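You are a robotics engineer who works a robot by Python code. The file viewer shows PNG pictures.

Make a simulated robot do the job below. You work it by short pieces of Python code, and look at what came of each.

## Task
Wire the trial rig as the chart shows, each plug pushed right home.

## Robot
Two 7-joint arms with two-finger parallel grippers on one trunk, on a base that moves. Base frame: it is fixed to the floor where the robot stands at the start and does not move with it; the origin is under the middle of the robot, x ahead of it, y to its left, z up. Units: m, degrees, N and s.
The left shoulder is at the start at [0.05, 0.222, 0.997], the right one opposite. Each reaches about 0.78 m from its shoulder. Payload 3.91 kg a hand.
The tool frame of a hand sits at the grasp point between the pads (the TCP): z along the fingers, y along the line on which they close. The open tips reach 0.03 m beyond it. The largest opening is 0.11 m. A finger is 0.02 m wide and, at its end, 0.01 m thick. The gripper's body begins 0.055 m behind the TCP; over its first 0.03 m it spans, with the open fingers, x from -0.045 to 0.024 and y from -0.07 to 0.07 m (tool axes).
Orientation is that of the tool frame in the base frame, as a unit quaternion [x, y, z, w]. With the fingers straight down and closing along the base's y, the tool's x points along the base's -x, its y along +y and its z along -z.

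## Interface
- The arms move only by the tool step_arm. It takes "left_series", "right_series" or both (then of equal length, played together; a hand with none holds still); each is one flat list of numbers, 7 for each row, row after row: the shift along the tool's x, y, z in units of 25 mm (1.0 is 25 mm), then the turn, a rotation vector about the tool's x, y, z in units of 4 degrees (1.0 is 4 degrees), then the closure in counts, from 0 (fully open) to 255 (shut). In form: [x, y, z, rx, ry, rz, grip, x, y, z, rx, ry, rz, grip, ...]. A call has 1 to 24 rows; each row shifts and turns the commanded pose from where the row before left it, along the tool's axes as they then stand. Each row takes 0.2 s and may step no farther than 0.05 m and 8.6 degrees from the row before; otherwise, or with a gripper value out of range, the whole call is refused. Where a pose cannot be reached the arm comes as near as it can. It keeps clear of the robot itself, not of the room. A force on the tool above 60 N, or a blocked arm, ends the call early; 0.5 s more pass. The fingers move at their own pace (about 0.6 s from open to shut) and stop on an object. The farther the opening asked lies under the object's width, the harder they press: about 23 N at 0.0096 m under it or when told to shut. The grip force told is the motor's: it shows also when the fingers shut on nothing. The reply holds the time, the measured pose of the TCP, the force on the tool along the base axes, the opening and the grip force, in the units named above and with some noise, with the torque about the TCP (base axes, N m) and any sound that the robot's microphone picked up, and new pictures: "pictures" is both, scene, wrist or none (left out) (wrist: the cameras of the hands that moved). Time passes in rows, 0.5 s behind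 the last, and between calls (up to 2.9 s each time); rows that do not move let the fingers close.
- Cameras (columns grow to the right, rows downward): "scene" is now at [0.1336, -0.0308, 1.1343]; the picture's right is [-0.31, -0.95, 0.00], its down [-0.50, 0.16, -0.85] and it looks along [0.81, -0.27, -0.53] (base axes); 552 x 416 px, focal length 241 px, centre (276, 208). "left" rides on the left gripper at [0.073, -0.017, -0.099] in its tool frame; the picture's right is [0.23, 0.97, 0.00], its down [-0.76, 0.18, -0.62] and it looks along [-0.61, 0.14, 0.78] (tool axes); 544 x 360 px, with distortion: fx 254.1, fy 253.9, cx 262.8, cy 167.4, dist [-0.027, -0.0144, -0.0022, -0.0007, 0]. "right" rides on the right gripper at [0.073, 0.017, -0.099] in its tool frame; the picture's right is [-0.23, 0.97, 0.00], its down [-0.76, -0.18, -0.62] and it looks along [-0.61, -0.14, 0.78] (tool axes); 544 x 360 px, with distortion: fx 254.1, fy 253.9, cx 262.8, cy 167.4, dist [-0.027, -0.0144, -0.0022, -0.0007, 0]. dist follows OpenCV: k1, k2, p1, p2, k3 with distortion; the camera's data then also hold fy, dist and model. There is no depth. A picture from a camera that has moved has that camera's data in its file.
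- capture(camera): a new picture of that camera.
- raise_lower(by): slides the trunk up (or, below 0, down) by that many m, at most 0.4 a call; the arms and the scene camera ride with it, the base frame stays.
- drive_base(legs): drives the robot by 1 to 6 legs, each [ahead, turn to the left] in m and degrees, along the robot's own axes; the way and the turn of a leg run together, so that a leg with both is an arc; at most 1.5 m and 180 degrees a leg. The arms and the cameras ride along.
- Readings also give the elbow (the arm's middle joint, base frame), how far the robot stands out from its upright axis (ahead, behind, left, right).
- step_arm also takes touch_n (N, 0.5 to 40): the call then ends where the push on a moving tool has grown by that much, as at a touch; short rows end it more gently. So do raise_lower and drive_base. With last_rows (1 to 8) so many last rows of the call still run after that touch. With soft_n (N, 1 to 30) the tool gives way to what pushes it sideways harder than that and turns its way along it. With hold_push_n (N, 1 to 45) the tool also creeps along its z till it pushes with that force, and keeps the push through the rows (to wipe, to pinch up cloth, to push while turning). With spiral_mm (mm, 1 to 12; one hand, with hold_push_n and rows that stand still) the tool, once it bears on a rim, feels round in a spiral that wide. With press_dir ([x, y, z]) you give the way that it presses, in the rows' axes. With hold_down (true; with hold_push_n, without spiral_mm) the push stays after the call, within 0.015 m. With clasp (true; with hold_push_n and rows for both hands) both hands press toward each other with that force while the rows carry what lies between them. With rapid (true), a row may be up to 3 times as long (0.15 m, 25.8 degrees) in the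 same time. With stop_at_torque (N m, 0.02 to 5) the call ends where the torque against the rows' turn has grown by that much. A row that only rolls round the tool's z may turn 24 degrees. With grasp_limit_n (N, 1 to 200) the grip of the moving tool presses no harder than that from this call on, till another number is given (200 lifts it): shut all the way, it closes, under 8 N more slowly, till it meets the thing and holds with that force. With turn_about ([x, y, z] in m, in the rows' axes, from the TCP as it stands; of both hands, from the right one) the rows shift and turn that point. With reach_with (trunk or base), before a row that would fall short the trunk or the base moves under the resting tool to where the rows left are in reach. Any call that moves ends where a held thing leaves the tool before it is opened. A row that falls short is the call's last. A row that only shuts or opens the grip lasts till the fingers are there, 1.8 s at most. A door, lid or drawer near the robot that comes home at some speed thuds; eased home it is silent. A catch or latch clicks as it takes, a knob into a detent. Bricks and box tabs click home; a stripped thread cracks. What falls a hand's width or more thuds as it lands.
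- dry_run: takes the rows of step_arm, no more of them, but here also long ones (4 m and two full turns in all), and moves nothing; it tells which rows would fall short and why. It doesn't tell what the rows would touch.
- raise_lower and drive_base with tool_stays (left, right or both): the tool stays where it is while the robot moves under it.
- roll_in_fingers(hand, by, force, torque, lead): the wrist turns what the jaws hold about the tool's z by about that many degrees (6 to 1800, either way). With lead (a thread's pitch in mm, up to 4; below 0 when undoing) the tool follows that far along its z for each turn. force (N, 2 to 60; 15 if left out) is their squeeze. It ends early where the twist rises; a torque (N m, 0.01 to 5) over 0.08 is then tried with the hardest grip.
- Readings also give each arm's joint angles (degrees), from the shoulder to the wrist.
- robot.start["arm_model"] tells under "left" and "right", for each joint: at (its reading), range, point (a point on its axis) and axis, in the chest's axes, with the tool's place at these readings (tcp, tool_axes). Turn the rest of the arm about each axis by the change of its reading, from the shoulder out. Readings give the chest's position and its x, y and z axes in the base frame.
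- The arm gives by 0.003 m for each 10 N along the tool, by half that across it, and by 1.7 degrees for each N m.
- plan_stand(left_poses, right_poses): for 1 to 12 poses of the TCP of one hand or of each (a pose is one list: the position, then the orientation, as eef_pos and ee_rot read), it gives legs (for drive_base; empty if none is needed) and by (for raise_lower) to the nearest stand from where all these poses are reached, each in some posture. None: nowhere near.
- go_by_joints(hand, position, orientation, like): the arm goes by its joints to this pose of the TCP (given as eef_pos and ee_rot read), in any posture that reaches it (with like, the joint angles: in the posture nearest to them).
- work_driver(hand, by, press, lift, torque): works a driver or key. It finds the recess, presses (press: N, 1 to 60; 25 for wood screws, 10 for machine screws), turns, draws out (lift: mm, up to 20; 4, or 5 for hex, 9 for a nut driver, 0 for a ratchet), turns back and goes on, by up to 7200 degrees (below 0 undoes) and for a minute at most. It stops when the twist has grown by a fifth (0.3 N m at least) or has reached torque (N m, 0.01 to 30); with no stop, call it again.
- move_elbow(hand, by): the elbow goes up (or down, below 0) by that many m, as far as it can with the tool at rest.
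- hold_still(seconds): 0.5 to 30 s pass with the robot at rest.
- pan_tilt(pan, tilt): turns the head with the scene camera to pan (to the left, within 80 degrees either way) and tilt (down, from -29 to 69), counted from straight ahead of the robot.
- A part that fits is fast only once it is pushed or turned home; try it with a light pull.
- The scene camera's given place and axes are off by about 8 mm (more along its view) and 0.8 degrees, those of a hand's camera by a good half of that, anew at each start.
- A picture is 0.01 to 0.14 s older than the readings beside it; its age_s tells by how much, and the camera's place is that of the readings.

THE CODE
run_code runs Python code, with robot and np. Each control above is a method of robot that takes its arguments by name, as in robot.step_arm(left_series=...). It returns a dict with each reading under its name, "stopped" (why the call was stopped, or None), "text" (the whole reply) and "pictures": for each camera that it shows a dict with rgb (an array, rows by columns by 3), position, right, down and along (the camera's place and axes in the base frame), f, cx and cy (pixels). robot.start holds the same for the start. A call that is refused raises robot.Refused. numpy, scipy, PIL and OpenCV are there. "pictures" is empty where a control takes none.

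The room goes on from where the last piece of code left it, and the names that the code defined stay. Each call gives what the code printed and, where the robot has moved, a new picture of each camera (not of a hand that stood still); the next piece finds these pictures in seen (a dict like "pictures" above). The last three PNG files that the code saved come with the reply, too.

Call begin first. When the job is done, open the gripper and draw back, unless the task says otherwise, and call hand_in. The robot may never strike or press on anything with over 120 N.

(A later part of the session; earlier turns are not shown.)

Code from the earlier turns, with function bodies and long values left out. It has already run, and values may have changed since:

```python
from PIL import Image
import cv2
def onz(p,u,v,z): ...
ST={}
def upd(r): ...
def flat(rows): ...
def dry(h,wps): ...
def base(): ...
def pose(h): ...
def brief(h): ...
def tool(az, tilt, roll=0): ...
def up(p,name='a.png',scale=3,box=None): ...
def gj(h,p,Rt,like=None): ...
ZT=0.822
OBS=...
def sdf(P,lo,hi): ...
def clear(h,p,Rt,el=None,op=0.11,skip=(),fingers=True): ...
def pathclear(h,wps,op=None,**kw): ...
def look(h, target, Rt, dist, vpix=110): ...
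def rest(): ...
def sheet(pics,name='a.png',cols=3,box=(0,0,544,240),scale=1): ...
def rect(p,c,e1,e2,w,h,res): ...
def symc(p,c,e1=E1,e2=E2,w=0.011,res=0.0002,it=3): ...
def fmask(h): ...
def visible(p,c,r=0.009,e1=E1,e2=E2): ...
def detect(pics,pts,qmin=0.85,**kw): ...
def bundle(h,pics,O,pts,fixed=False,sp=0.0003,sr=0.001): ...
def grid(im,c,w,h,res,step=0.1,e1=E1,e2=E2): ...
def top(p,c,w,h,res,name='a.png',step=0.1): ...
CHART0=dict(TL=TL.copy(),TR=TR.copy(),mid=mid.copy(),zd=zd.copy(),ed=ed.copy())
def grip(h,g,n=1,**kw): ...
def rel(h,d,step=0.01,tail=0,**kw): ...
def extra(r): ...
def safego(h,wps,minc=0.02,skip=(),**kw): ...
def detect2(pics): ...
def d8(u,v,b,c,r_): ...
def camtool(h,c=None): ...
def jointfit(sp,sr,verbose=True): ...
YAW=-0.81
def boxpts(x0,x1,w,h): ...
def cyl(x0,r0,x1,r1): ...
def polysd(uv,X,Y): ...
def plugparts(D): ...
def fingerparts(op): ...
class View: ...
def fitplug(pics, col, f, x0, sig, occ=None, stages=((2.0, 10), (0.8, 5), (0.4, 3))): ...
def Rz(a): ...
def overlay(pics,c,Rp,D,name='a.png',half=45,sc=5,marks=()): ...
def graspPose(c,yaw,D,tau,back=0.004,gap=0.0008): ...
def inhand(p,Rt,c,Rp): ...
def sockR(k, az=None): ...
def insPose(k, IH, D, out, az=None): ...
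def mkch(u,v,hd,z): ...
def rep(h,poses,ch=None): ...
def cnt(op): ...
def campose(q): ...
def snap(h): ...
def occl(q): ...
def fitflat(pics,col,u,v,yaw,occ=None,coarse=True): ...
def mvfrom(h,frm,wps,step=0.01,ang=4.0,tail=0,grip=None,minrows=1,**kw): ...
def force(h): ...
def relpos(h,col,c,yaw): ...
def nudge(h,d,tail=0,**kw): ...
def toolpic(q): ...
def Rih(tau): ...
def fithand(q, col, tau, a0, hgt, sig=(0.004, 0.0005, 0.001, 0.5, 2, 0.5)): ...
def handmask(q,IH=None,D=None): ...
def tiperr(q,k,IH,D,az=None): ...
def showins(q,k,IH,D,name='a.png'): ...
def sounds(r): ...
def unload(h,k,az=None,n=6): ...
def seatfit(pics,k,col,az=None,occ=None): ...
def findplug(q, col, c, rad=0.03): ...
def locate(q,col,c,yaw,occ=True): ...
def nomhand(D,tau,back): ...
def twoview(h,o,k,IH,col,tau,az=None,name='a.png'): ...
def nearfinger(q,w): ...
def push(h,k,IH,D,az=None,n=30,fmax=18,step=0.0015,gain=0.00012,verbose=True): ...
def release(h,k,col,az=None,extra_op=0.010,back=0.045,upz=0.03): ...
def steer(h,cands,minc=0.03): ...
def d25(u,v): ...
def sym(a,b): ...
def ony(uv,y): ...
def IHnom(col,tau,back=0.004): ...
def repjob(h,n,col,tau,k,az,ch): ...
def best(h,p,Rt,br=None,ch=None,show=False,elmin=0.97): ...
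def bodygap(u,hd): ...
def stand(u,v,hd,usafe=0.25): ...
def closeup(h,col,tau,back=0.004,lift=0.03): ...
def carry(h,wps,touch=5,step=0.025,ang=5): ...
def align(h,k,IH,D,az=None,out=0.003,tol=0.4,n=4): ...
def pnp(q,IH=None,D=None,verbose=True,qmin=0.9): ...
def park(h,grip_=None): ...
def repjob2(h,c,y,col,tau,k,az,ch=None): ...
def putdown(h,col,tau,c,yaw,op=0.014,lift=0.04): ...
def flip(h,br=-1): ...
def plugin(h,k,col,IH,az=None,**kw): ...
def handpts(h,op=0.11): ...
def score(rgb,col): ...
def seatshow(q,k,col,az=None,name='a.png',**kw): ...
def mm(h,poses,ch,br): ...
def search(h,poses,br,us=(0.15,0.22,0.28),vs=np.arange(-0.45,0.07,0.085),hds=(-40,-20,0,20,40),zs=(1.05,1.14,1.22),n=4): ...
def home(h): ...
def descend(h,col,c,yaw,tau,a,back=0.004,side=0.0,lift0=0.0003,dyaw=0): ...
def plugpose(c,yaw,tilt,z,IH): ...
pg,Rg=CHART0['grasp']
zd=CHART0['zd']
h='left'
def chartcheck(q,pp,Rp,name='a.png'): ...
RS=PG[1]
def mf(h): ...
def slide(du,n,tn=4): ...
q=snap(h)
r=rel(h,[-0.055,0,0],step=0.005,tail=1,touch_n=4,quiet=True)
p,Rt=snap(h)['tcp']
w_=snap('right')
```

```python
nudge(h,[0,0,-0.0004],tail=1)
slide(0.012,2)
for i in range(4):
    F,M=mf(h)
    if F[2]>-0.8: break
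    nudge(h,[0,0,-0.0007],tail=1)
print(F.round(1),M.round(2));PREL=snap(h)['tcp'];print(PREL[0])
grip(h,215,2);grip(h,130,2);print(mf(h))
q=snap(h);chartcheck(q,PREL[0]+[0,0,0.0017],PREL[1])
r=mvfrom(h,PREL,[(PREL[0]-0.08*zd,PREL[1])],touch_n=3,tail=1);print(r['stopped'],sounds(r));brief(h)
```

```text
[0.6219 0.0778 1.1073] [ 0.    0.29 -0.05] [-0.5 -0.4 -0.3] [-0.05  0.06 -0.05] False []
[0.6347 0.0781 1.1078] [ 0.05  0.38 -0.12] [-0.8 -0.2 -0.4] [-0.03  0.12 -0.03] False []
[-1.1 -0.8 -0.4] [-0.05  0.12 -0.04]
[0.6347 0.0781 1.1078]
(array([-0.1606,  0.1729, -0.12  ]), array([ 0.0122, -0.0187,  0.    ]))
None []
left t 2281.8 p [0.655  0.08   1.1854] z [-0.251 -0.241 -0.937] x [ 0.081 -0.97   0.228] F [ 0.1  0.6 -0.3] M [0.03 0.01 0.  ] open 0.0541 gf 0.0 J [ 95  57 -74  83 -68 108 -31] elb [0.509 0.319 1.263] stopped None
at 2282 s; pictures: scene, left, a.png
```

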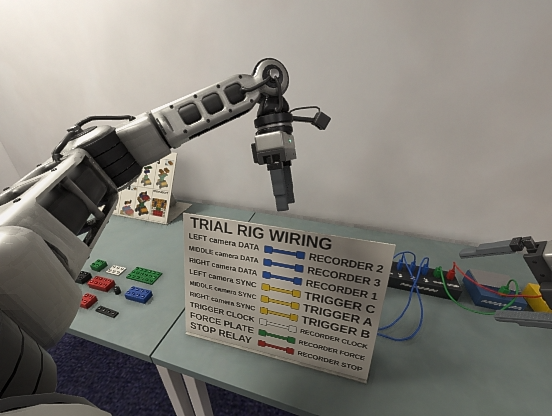

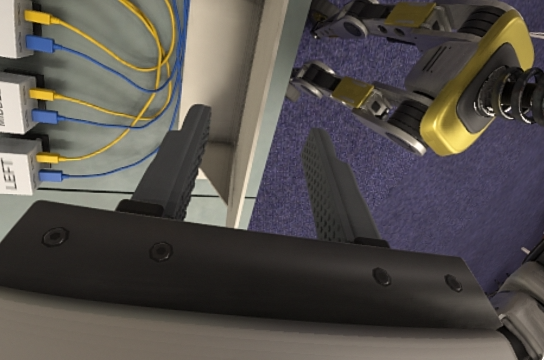

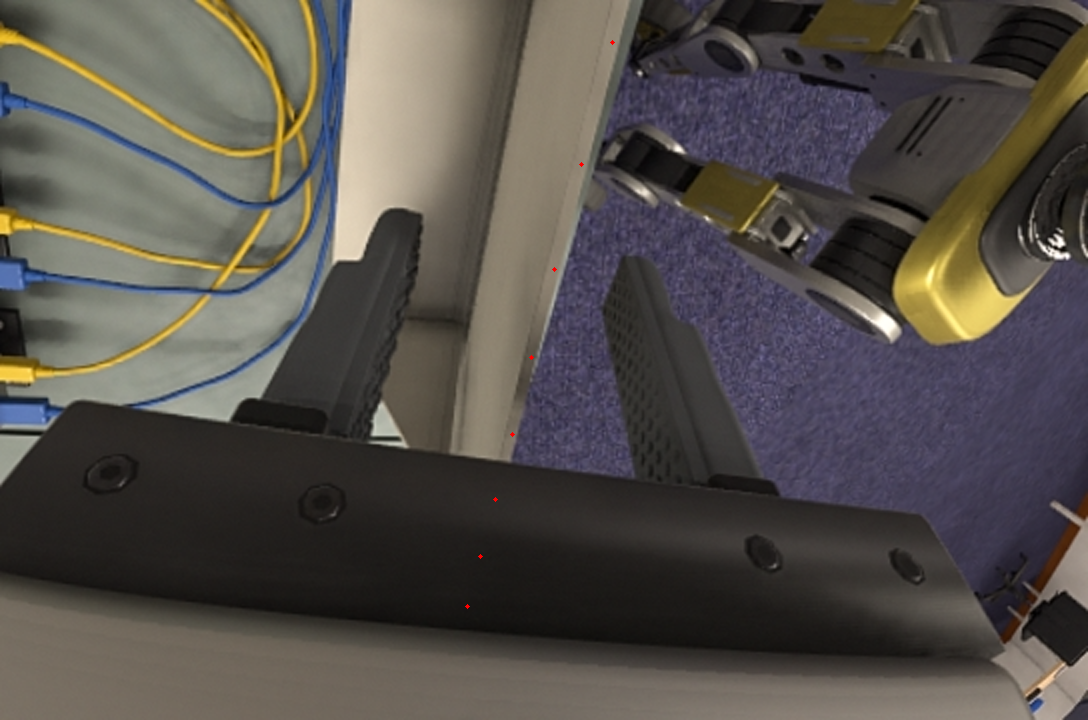

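```python
Rpush=tool(1.5,50)
for hd in(-22,-10,0):
    ch=mkch(0.125,-0.022,hd,1.24);print(hd)
    rep('right',[(' %.2f'%u_,(np.array([u_,0.07,0.878]),Rpush)) for u_ in(0.50,0.58,0.67)],ch)
    rep('left',[(' L',pose('left'))],ch)
brief('right')
```

```text
-22
 0.50:   [ 22 -16 -84  80 156  75  67] m7 elz0.98 d0.476  [  30  -16  -92   80  -17  -78 -106] m7 elz1.00 d0.476
 0.58:   none  none
 0.67:   none  none
 L:   [ 125   54 -118   83  -51   93  -40] m22 elz1.34 d0.466  [ 125   54 -118   83  129  -93  140] m22 elz1.34 d0.466
-10
 0.50:   [ 22  -9 -79  87 154  81  70] m10 elz0.97 d0.453  [ 34  -8 -91  87 -15 -86 -98] m15 elz1.00 d0.453
 0.58:   [ 28 -15 -69  72 157  71  65] m7 elz0.99 d0.496  [ 45 -11 -90  72  -4 -75 -97] m12 elz1.04 d0.496
 0.67:   [  62  -22 -106   46 -161   56   90] m1 elz1.11 d0.555  [ 55 -21 -92  46   7 -57 -98] m2 elz1.08 d0.555
 L:   [ 120   32 -120   68  -42   91  -49] m24 elz1.36 d0.509  [ 120   32 -120   68  138  -91  131] m24 elz1.36 d0.509
0
 0.50:   [  74  -13 -126   93 -154   88  128] m10 elz1.15 d0.431  [ 34   0 -87  93 -16 -92 -95] m23 elz0.99 d0.431
 0.58:   [ 22  -8 -60  81 152  74  63] m12 elz0.97 d0.470  [ 48  -1 -91  81  -2 -82 -90] m22 elz1.04 d0.470
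 0.67:   [  72  -10 -117   61 -153   61  105] m11 elz1.14 d0.525  [ 55  -6 -88  61   5 -66 -94] m17 elz1.07 d0.525
 L:   [ 117   13 -125   50  -33   94  -58] m21 elz1.36 d0.547  [ 115   14 -119   50  142  -95  124] m20 elz1.35 d0.547
right t 2281.8 p [ 0.6349 -0.2982  1.0747] z [ 0.458  0.585 -0.669] x [ 0.821 -0.567  0.067] F [ 0.1 -0.2  0.8] M [ 0.02  0.01 -0.02] open 0.1103 gf 0.1 J [  72   31  -67   74  101  -60 -137] elb [ 0.267 -0.469  1.169] stopped None
at 2282 s; pictures: none, as the robot has not moved
```

```python
r=upd(robot.drive_base(legs=[[0,float(2-base()[2])]],tool_stays='both'));print(r['stopped'],sounds(r),base());brief('left');brief('right')
OBS['chart']=([0.548,-0.13,0.822],[0.68,0.295,0.90]);OBS['chartU']=([0.57,-0.13,0.90],[0.68,0.295,1.125])
wps=[([0.53,-0.30,1.02],tool(25,48,30)),([0.47,-0.18,0.95],Rpush),([0.47,0.07,0.91],Rpush),([0.49,0.07,0.878],Rpush)]
print(dry('right',wps+[([0.67,0.07,0.878],Rpush)]),pathclear('right',wps))
```

```text
None [] [ 0.1271 -0.0227  1.6   ]
left t 2286.3 p [0.6574 0.0733 1.1866] z [-0.253 -0.248 -0.935] x [ 0.075 -0.969  0.236] F [-0.5  0.7  0.5] M [-0.02 -0.   -0.02] open 0.0541 gf 0.2 J [ 98  12 -78  46 -72 109 -49] elb [0.46  0.254 1.291] stopped None
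right t 2286.3 p [ 0.6317 -0.3053  1.0808] z [ 0.465  0.58  -0.669] x [ 0.816 -0.573  0.07 ] F [ 0.5 -0.  -0.1] M [-0.01 -0.01  0.02] open 0.1103 gf 0.0 J [  58   74  -58  101  107  -50 -130] elb [ 0.273 -0.521  1.201] stopped None
every row is in reach (np.float64(0.0287), 'chart')
at 2286 s; pictures: scene, right, left
```

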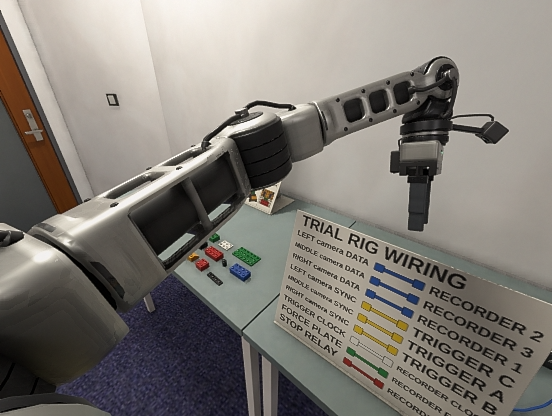

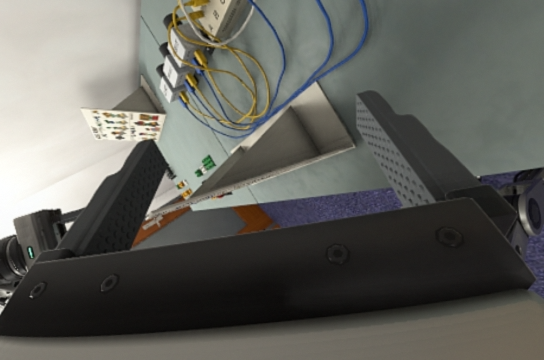

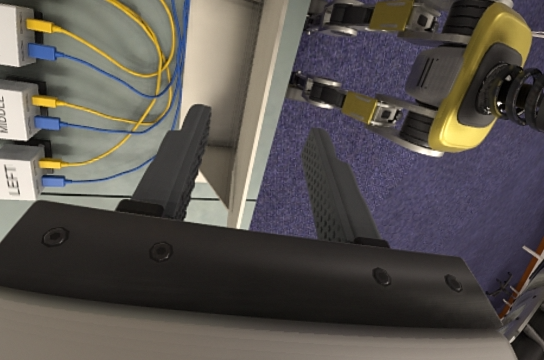

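```python
r=upd(robot.pan_tilt(pan=12,tilt=45))
safego('right',wps,fix=1,touch_n=4)
grip('left',0,1)
Rt=tool(-75,0);p=np.array([0.70,0.02,1.20])
print(dry('left',[(p,Rt)]),pathclear('left',[(p,Rt)]))
```

```text
right t 2311.6 p [0.4911 0.0701 0.8769] z [ 0.761  0.02  -0.648] x [0.648 0.016 0.761] F [ 0.4  0.4 -0.5] M [-0.03 -0.03  0.01] open 0.1103 gf 0.1 J [ 34   1 -88  95 -16 -94 -93] elb [ 0.348 -0.222  0.993] stopped None
every row is in reach (np.float64(0.0398), 'chartU')
at 2313 s; pictures: scene, right, left
```

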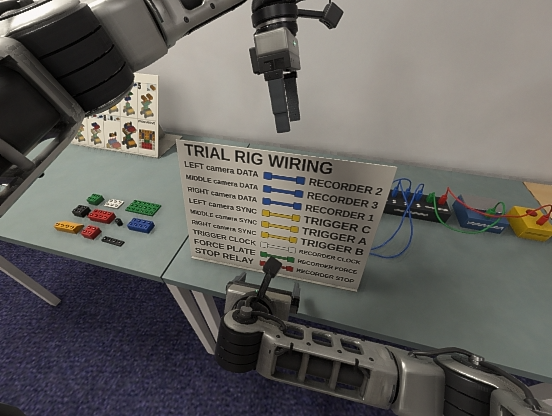

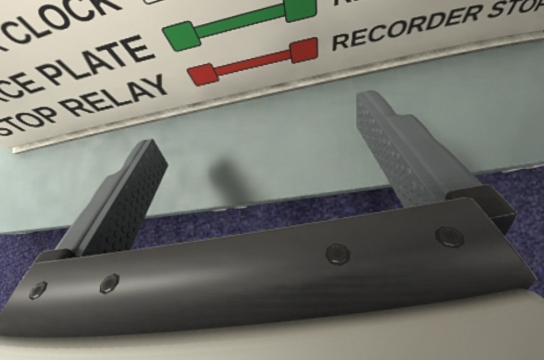

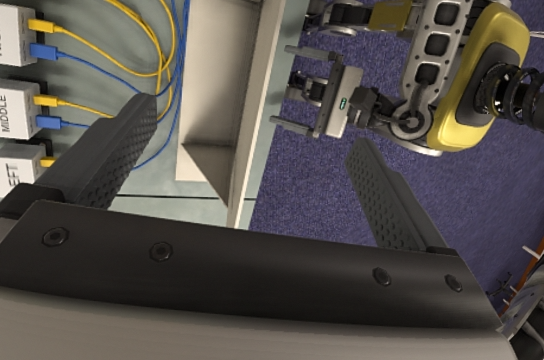

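```python
Rt=tool(-8,36);p=np.array([0.785,0.075,1.195]);print(dry('left',[(p,Rt)]),pathclear('left',[(p,Rt)]))
safego('left',[(p,Rt)],fix=0,touch_n=4)
def shove(du,n,tn=8):
    h='right'
    for i in range(n):
        Rt=pose(h)[1];row=list(Rt.inv().apply([du/4,0,0])/0.025)+[0,0,0,0]
        r=upd(robot.step_arm(right_series=flat([row]*4+[[0]*7]*2),touch_n=tn))
        F,M=mf(h);print(pose(h)[0].round(4),F.round(1),M.round(2),bool(r['stopped']),[x for x in sounds(r) if 'heard' in x])
        if r['stopped'] or F[0]<-7: break
shove(0.02,2);shove(0.012,4)
q=snap('left');up(q,'a.png',2)
```

```text
every row is in reach (np.float64(0.0427), 'chartU')
left t 2319.6 p [0.7848 0.0751 1.1901] z [ 0.583 -0.081 -0.808] x [ 0.801 -0.109  0.589] F [-0.1  0.1  0.5] M [ 0.03  0.01 -0.01] open 0.11 gf 0.2 J [ 101   16  -88   61 -105   70   38] elb [0.454 0.272 1.298] stopped None
[0.5081 0.0701 0.8767] [-0.1 -0.2  0.2] [ 0.01  0.02 -0.03] False []
[0.5297 0.0684 0.8795] [ 0.3  0.1 -0. ] [-0.02 -0.02  0.01] False []
[0.5407 0.0689 0.877 ] [-1.6  0.2  1.4] [-0.02 -0.03 -0.03] False []
[0.553  0.0691 0.877 ] [-1.   0.1  1. ] [-0.04  0.02 -0.02] False []
[0.5646 0.0681 0.8773] [-2.1  0.4  0.4] [0.01 0.02 0.01] False []
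[0.5776 0.0675 0.8783] [-2.3  0.6  1.2] [ 0.03 -0.02 -0.03] False []
at 2332 s; pictures: scene, right, left, a.png
```

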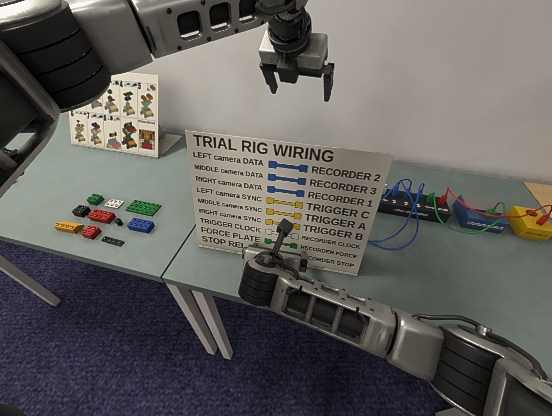

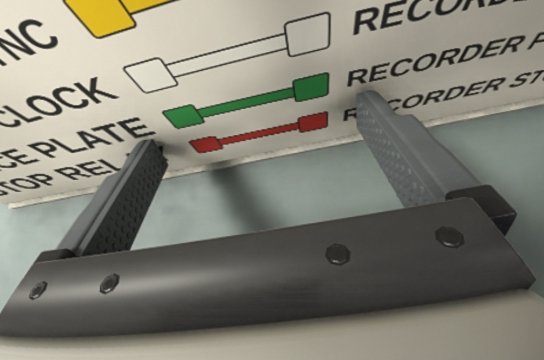

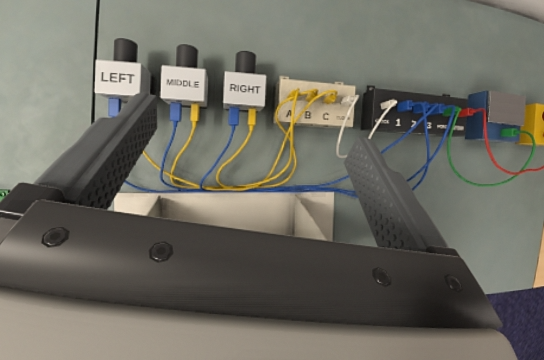

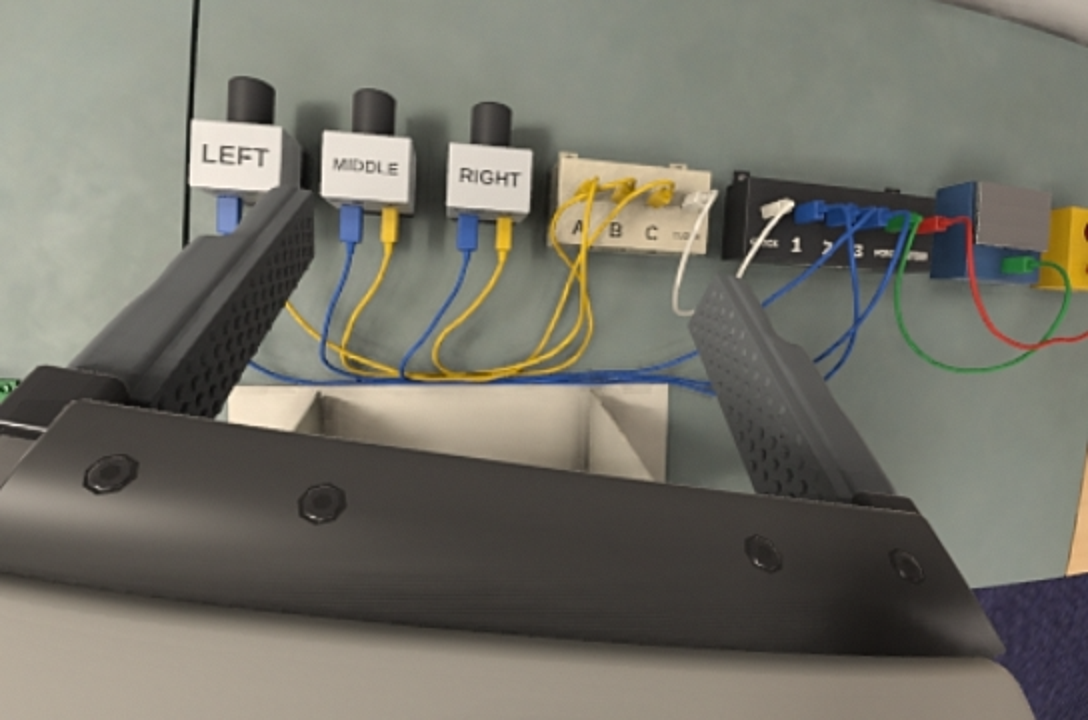

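```python
shove(0.012,3)
q=snap('left');up(q,'a.png',3,(70,40,420,250))
```

```text
[0.5895 0.0686 0.8785] [-1.8  0.1  0.4] [-0.01 -0.01  0.02] False []
[0.6011 0.0689 0.8764] [-3.4  0.8  2.7] [ 0.03 -0.04  0.07] False []
[0.6131 0.0687 0.8791] [-2.3 -0.3  0.9] [ 0.01 -0.02  0.06] False []
at 2339 s; pictures: scene, right, a.png
```

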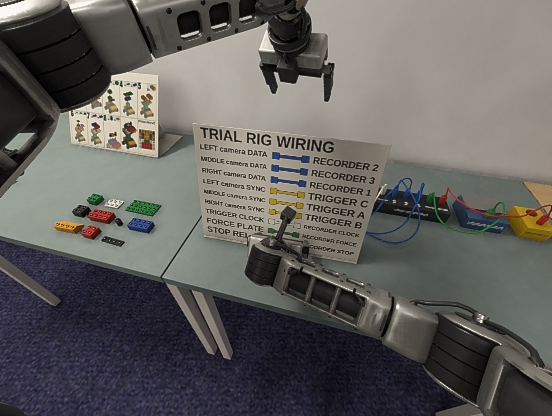

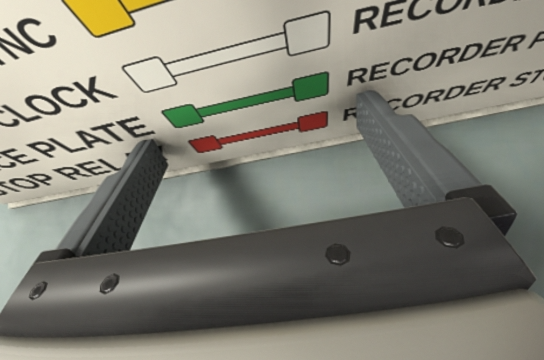

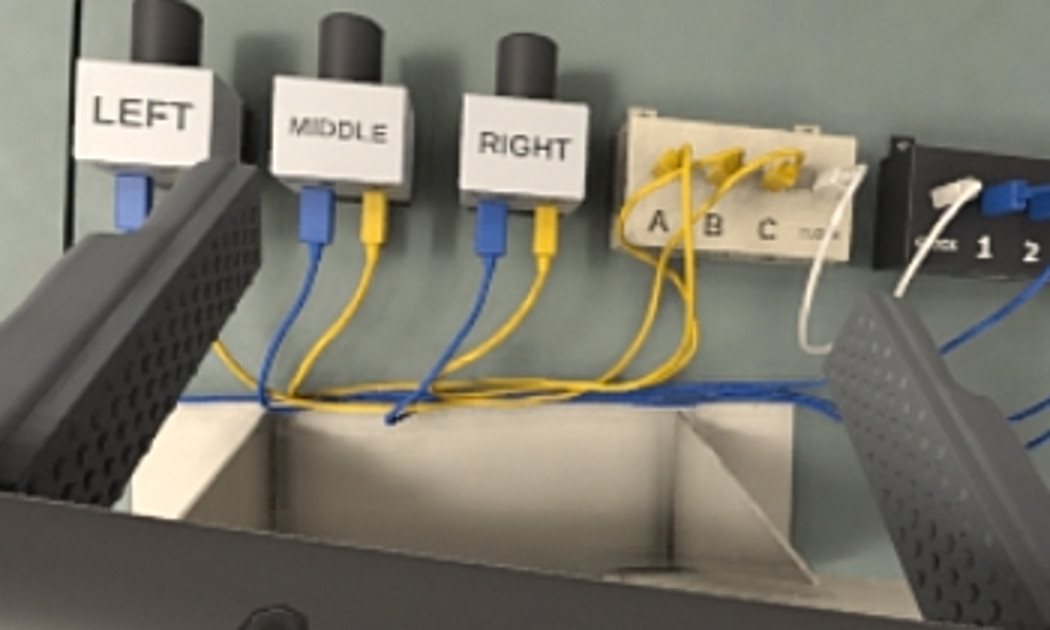

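```python
shove(0.01,3)
q=snap('left');up(q,'a.png',3,(70,40,420,250))
```

```text
[0.6225 0.069  0.8794] [-3.3  0.3  1.6] [ 0.01 -0.05  0.03] False []
[0.6267 0.0671 0.8769] [-0.   0.2 -0.1] [-0.    0.02  0.  ] True []
at 2343 s; pictures: scene, right, a.png
```

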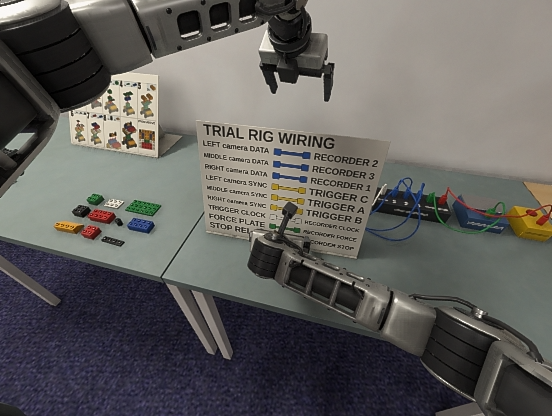

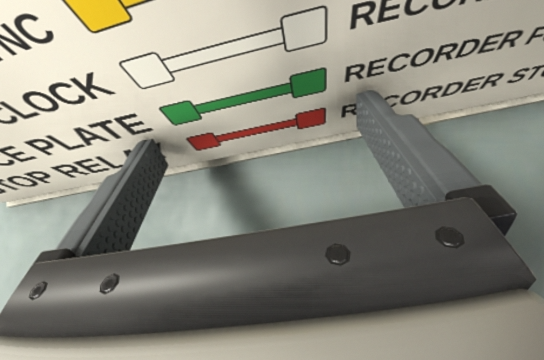

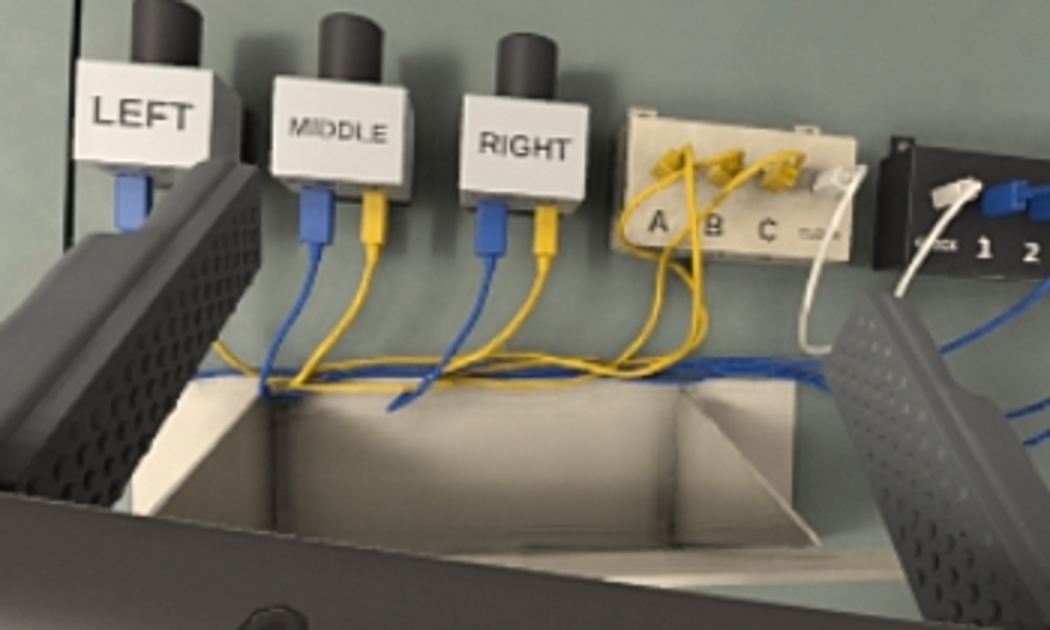

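```python
def chartoff(q,pts):
    for u_,v_ in pts:
        P_=onz(q,u_,v_,1.1182);t=(P_[1]-CHART0['TR'][1])/(CHART0['TL'][1]-CHART0['TR'][1]);print(P_.round(4),'du',round(P_[0]-(CHART0['TR'][0]+t*(CHART0['TL'][0]-CHART0['TR'][0])),4))
chartoff(q,[(70+850/3,40+565/3),(70+700/3,40+563/3)])
for i in range(3):
    r=nudge('right',[0.004,0,0.0002],tail=2,touch_n=8);F,M=mf('right');print(pose('right')[0].round(4),F.round(1),M.round(2),bool(r['stopped']))
    if r['stopped'] or F[0]<-6: break
q=snap('left');up(q,'a.png',3,(70,40,420,250))
```

```text
[ 0.7312 -0.0142  1.1182] du -0.0379
[0.7319 0.0286 1.1182] du -0.036
[0.6289 0.0685 0.8802] [-2.4  0.3 -0.4] [-0.03  0.05  0.05] False
[0.6345 0.0682 0.8803] [-2.8 -0.4  0.9] [-0.    0.01  0.03] False
[0.6376 0.0691 0.8817] [-1.2  0.   0.7] [-0.01 -0.03 -0.02] False
at 2347 s; pictures: scene, right, a.png
```

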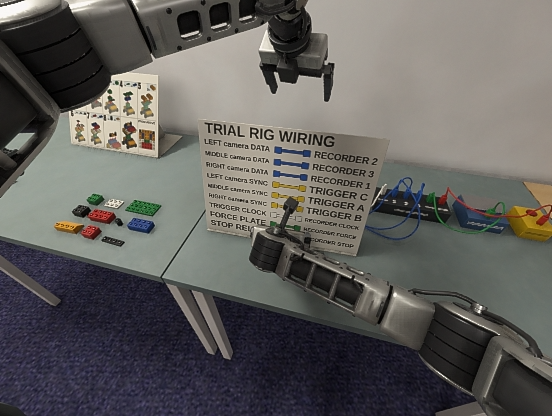

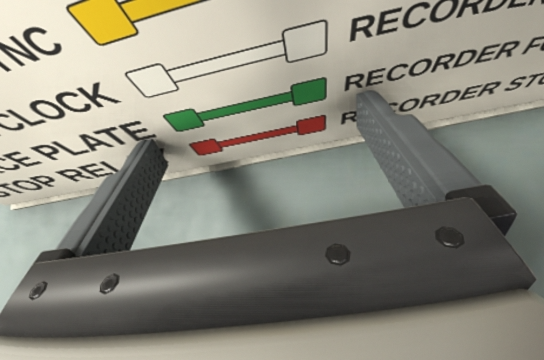

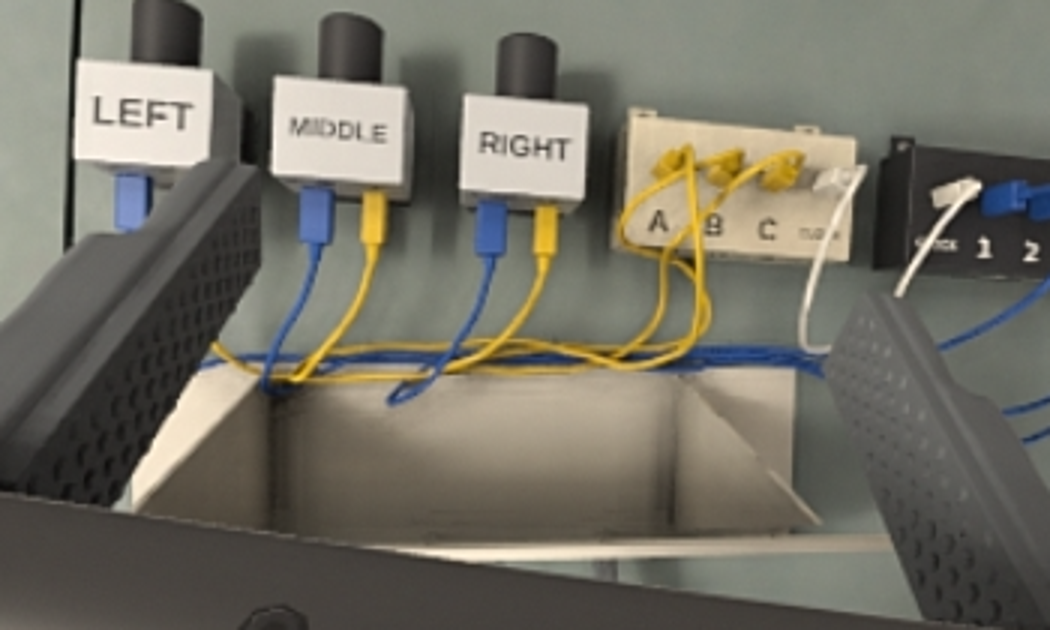

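```python
for i in range(3):
    r=nudge('right',[0.004,0,0.0001],tail=2,touch_n=8);F,M=mf('right');print(pose('right')[0].round(4),F.round(1),M.round(2),bool(r['stopped']))
    if r['stopped'] or F[0]<-6: break
rel('right',[-0.004,0,0],step=0.002,tail=1,quiet=True);rel('right',[-0.05,0,0.005],step=0.015,quiet=True)
qa=snap('left');ra=snap('right');upd(robot.hold_still(seconds=20));print(sounds(ST) if 'text' in ST else '');qb=snap('left');rb=snap('right')
up(qb,'a.png',3,(70,40,420,250))
g1=cv2.cvtColor(ra['rgb'],cv2.COLOR_RGB2GRAY).astype(np.float32)[0:100,100:340];g2=cv2.cvtColor(rb['rgb'],cv2.COLOR_RGB2GRAY).astype(np.float32)[0:100,100:340]
print('shift px over 20 s',cv2.phaseCorrelate(g1,g2))
```

```text
[0.6413 0.0688 0.8813] [-2.8 -0.3  0.9] [0.01 0.   0.  ] False
[0.6455 0.0688 0.8821] [-2.8 -0.4  0.9] [-0.02 -0.02  0.04] False
[0.6495 0.0684 0.8811] [-2.8  0.4  2. ] [0.02 0.   0.  ] False
[]
shift px over 20 s ((0.6507881463797958, 0.15429635853185886), 1.0583798127969106)
at 2374 s; pictures: scene, right, a.png
```

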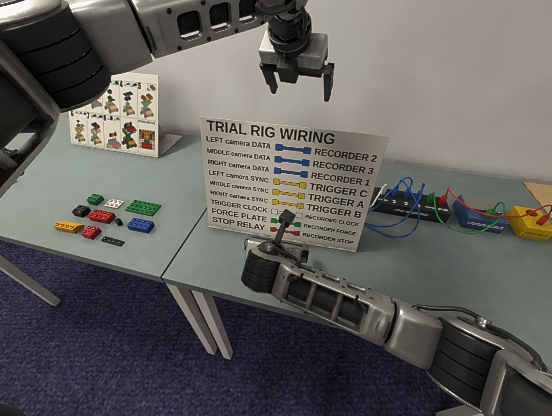

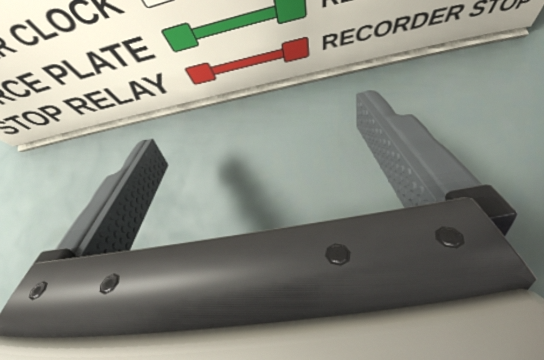

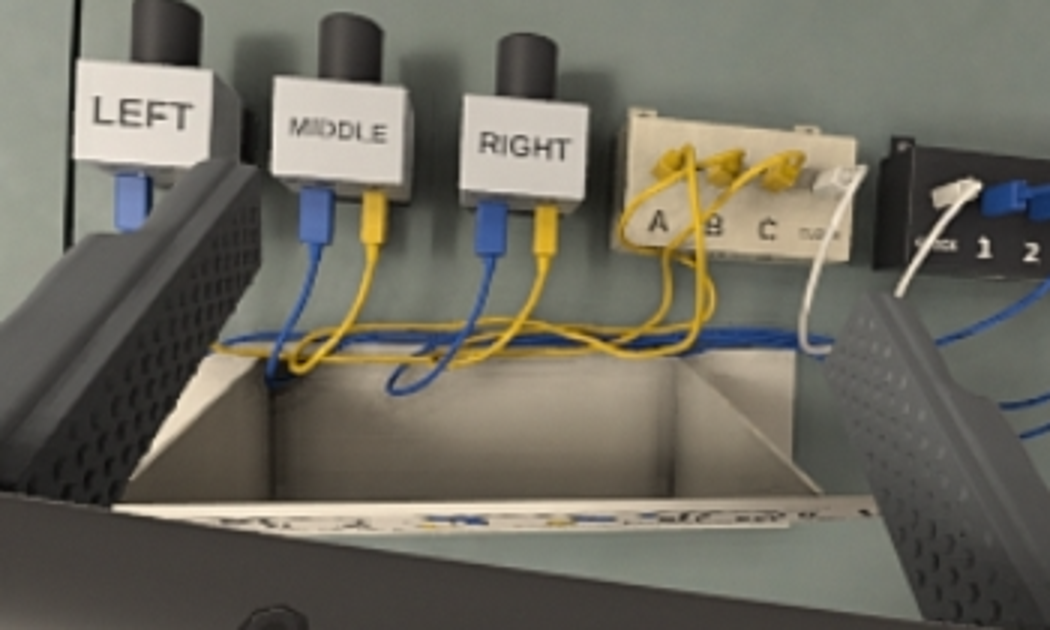

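```python
chartoff(qb,[(70+860/3,40+503/3),(70+500/3,40+507/3),(70+150/3,40+512/3)])
print('foot rear right corner',onz(qb,70+796/3,40+349/3,ZT+0.004))
OBS['chart']=([0.65,-0.135,0.822],[0.80,0.30,0.90]);OBS['chartU']=([0.68,-0.135,0.90],[0.80,0.30,1.125])
wps=[([0.53,0.07,0.92],Rpush),([0.53,-0.2,0.96],Rpush),([0.58,-0.30,1.0],tool(5,60))]
print(dry('right',wps),pathclear('right',wps))
safego('right',wps,fix=0,touch_n=5)
Rt=tool(8,72);p=look('right',np.array([0.888,-0.27,0.872]),Rt,0.30,vpix=55);print(p,dry('right',[(p,Rt)]),pathclear('right',[(p,Rt)]))
```

```text
[ 0.7485 -0.0158  1.1182] du -0.0206
[0.7464 0.0821 1.1182] du -0.0201
[0.7438 0.1663 1.1182] du -0.0205
foot rear right corner [ 0.79   -0.1243  0.826 ]
every row is in reach (np.float64(0.0326), 'chart')
right t 2392.8 p [ 0.5814 -0.2966  1.0006] z [ 0.861  0.075 -0.504] x [0.502 0.041 0.864] F [ 0.2 -1.1 -0.3] M [-0.    0.01  0.02] open 0.1103 gf 0.0 J [ 38  78 -68 129   0 -48 -96] elb [ 0.245 -0.525  1.183] stopped None
[ 0.709  -0.2948  0.9335] every row is in reach (np.float64(0.0227), 'arch2')
at 2393 s; pictures: scene, right
```

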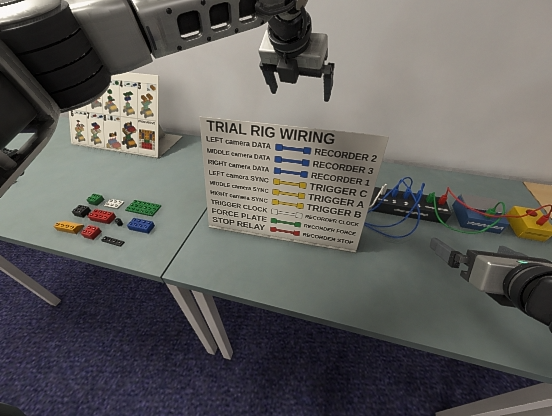

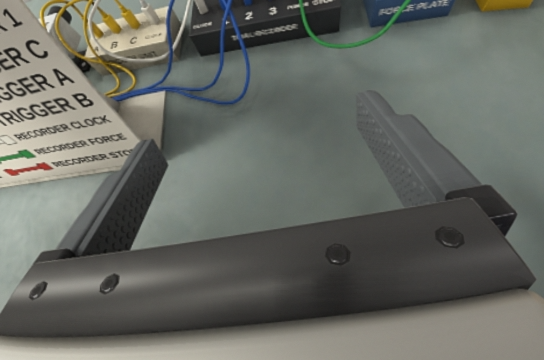

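```python
p=p+[-0.025,0,0.008]
safego('right',[(p,Rt)],fix=0,touch_n=3)
qa=snap('right');up(qa,'a.png',4,(120,0,400,130))
Rt2=tool(-8,72);p2=np.array([0.665,-0.50,0.945]);print(dry('right',[(p2,Rt2)]))
safego('right',[(p2,Rt2)],fix=0,touch_n=3)
qb2=snap('right');up(qb2,'b.png',4,(120,0,400,130))
```

```text
right t 2398.0 p [ 0.6848 -0.2961  0.9399] z [ 0.942  0.139 -0.306] x [0.302 0.047 0.952] F [-0.7  0.4  0.8] M [0.01 0.   0.  ] open 0.1103 gf 0.0 J [ 32  58 -63  98 -29 -30 -83] elb [ 0.289 -0.482  1.101] stopped None
every row is in reach
right t 2406.7 p [ 0.6627 -0.5036  0.9442] z [ 0.943 -0.133 -0.305] x [ 0.301 -0.047  0.952] F [-0.2  0.3 -1. ] M [ 0.   -0.01  0.  ] open 0.1103 gf 0.0 J [ 19  72 -49  87 -42 -22 -57] elb [ 0.237 -0.518  1.146] stopped None
at 2407 s; pictures: scene, right, a.png, b.png
```

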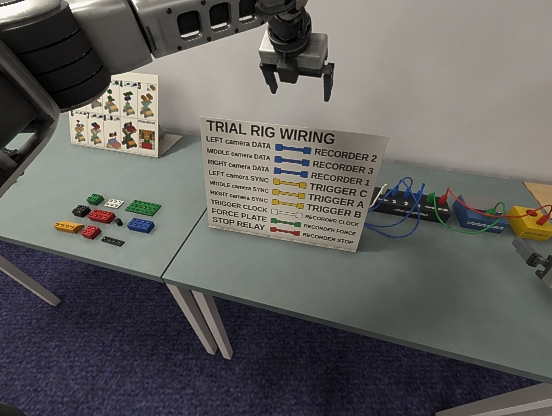

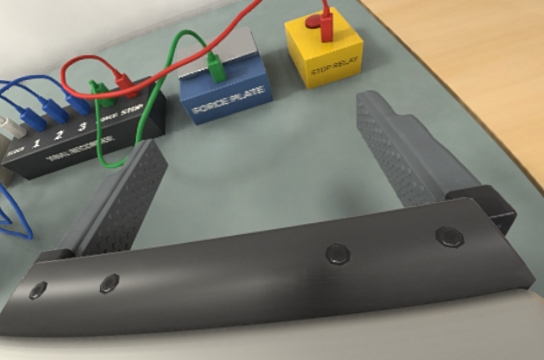

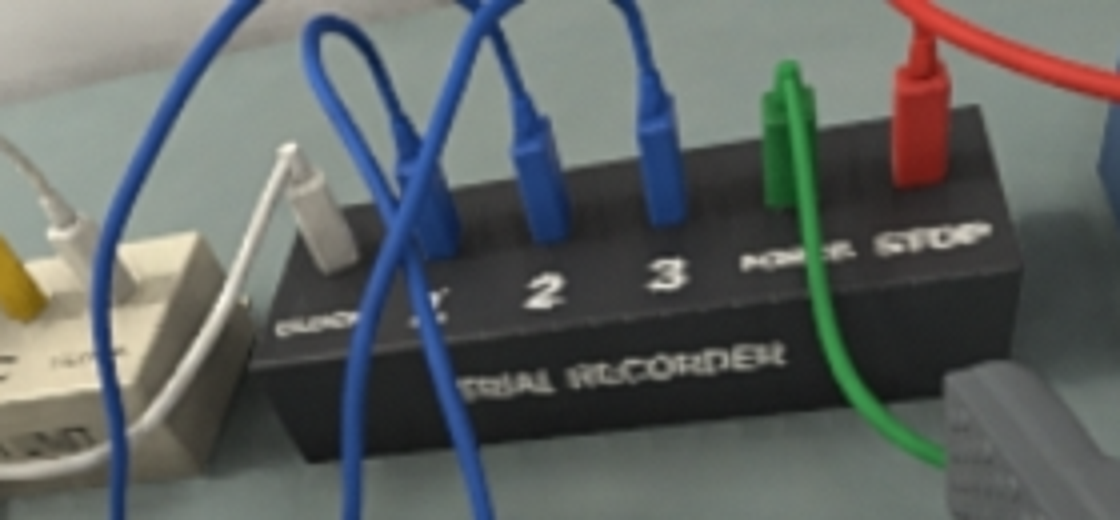

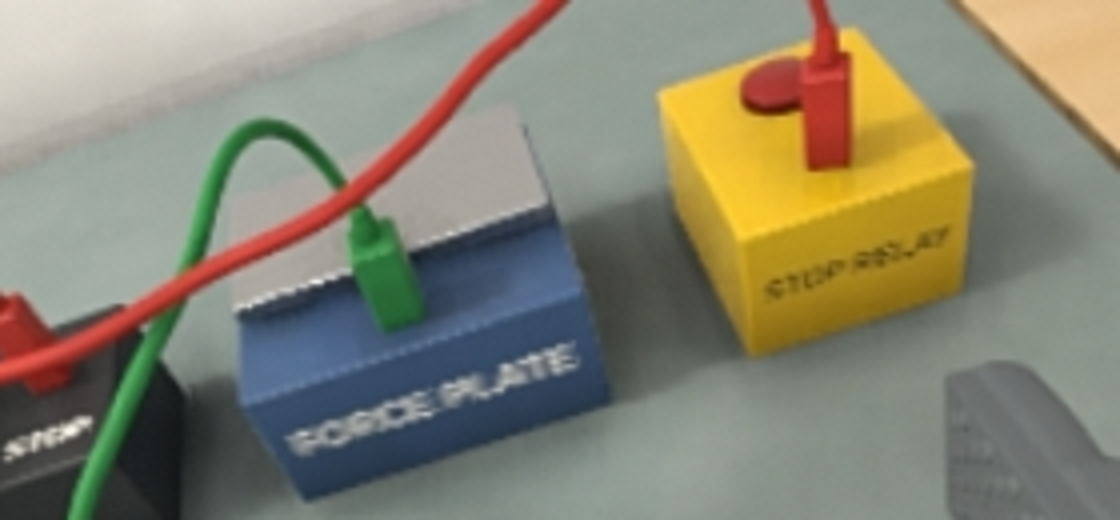

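```python
for kk,cc in(('r1','blue'),('r2','blue'),('r3','blue'),('rF','green'),('rS','red'),('tA','yellow'),('tB','yellow'),('tC','yellow')):
    try: seatfit([qa],kk,cc,-90+YAW)
    except Exception as ex: print(kk,ex)
seatfit([qb2],'fp','green',-90+YAW);seatfit([qb2],'sr','red',-115)
up(qa,'b.png',5,(0,20,200,170))
p0,R0=pose('left');Rt=tool(-5,40);p=np.array([0.815,0.16,1.175]);print(dry('left',[(p,Rt)]),pathclear('left',[(p,Rt)]))
safego('left',[(p,Rt)],fix=0,touch_n=3,minc=0.015)
ql=snap('left');up(ql,'a.png',4,(140,70,400,210))
for kk,cc in(('LD','blue'),('LS','yellow'),('MD','blue'),('MS','yellow'),('RD','blue'),('RS','yellow')): seatfit([ql],kk,cc,None,occ=[occl(ql)])
```

```text
r1 gap mm 4.45 [-13.5  -0.3] [42.5  2.6 -9.5] e 0.802
r2 gap mm -0.75 [-0.1 -1. ] [ 5.4 -0.8 -0.1] e 0.136
r3 gap mm -0.87 [-0.1 -1. ] [ 7.3 -1.2 -0.1] e 0.151
rF gap mm -0.70 [-0.3 -0.1] [ 0.6 -0.2 -0. ] e 0.25
rS gap mm -0.62 [-0.1 -0.8] [-3.2  0.9 -0.2] e 0.151
tA gap mm 0.21 [-0.5 -0.6] [36.4 -0.1  0.3] e 0.323
tB gap mm -0.19 [-0.3 -1. ] [30.1  0.1 -0. ] e 0.236
tC gap mm 0.08 [-0.3 -0.8] [-24.8  -0.4   0.1] e 0.212
fp gap mm 0.77 [0.2 0.2] [-1.3  0.3  0.2] e 0.126
sr gap mm 11.64 [-17.2   0.4] [38.4 -0.8 -3.7] e 0.847
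every row is in reach (np.float64(0.0284), 'chartU')
left t 2410.8 p [0.8172 0.1595 1.1777] z [ 0.64  -0.062 -0.766] x [ 0.763 -0.066  0.643] F [ 0.1  0.  -0.1] M [ 0.   -0.01  0.01] open 0.11 gf 0.1 J [  98   23  -88   57 -106   63   32] elb [0.446 0.305 1.283] stopped None
LD gap mm 2.00 [0.3 0. ] [12.   0.   0.1] e 0.165
LS gap mm 1.04 [0.1 0.1] [-9.3  0.3 -0.1] e 0.162
MD gap mm 1.29 [0.2 0. ] [ 0.2  0.1 -0.3] e 0.09
MS gap mm 0.16 [0.4 0. ] [19.6  0.3 -0.2] e 0.238
RD gap mm 0.34 [-0.3  0.1] [ 4.5  0.2 -0.1] e 0.125
RS gap mm 0.26 [0.2 0. ] [21.5  0.2 -0.2] e 0.285
at 2411 s; pictures: scene, left, b.png, a.png
```

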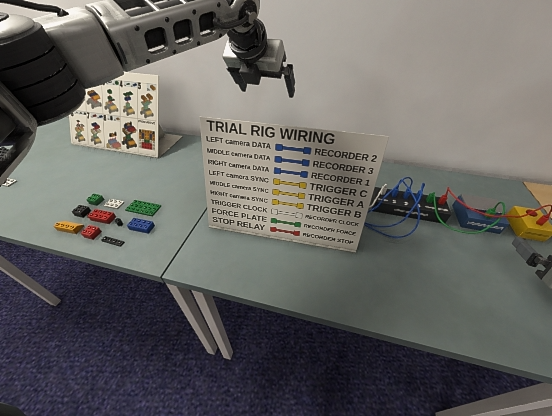

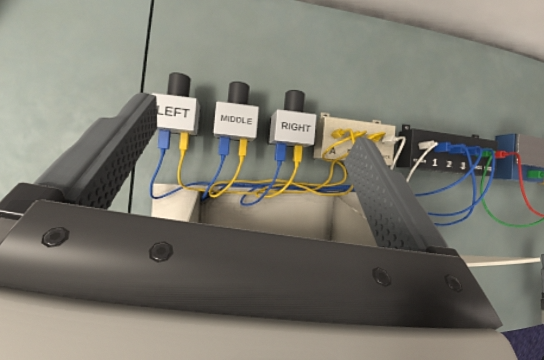

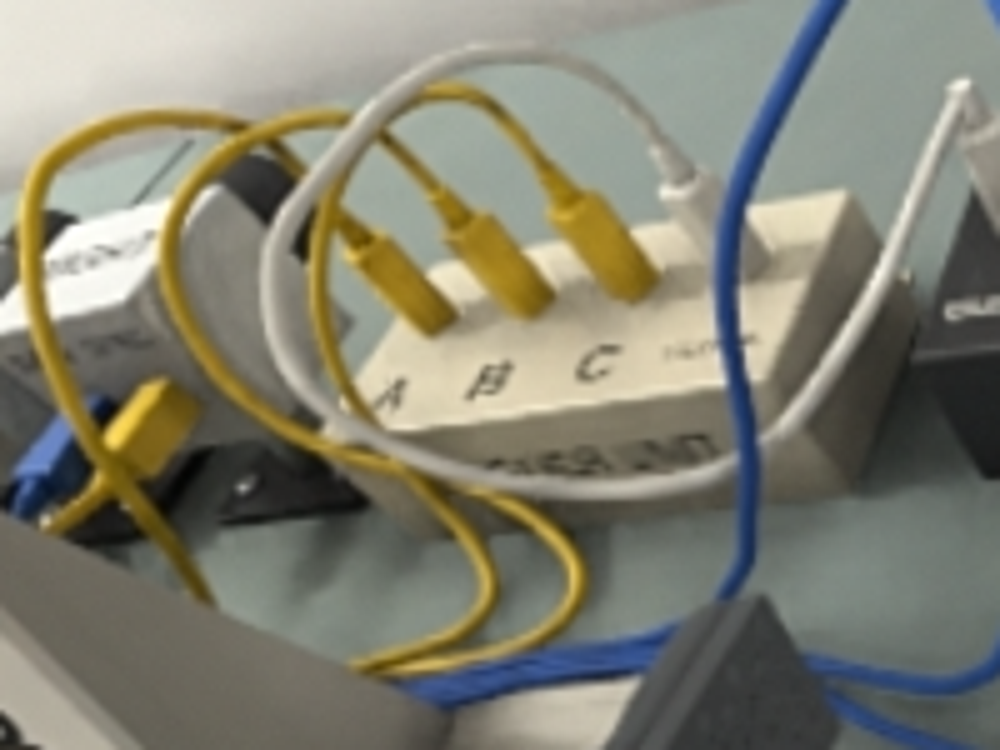

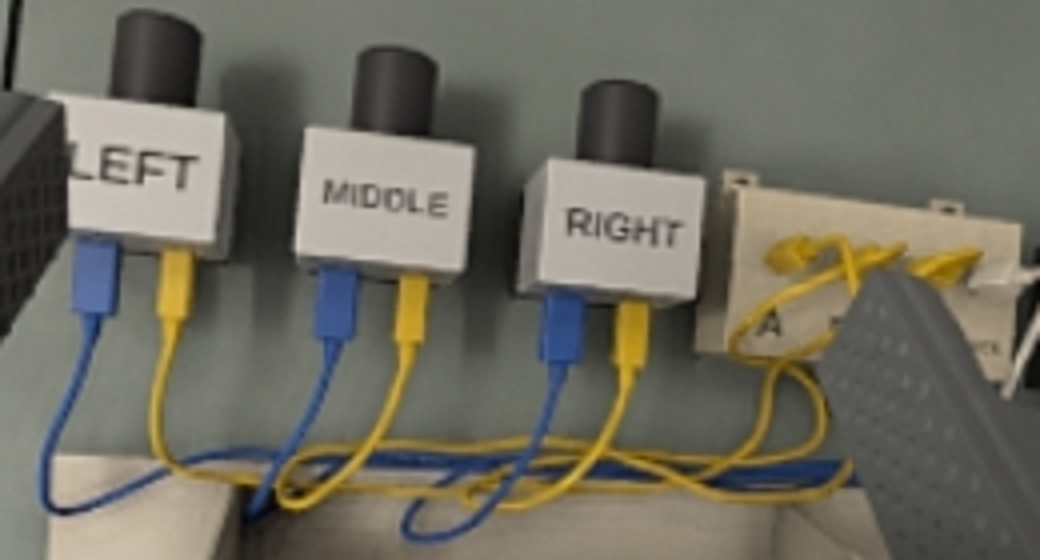

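```python
i1=seatshow(qa,'r1','blue',-90+YAW,name=None,half=25,sc=8);i2=seatshow(qb2,'sr','red',-115,name=None,half=25,sc=8);i3=seatshow(ql,'LD','blue',None,name=None,half=25,sc=8)
i4=seatshow(qa,'rCLK','white',-90+YAW,name=None,half=25,sc=8);i5=seatshow(qa,'tCLK','white',-90+YAW,name=None,half=25,sc=8);i6=seatshow(ql,'LS','yellow',None,name=None,half=25,sc=8)
Image.fromarray(np.vstack([np.hstack([i1,i2,i3]),np.hstack([i4,i5,i6])])).save('a.png')
```

```text
at 2411 s; pictures: a.png
```

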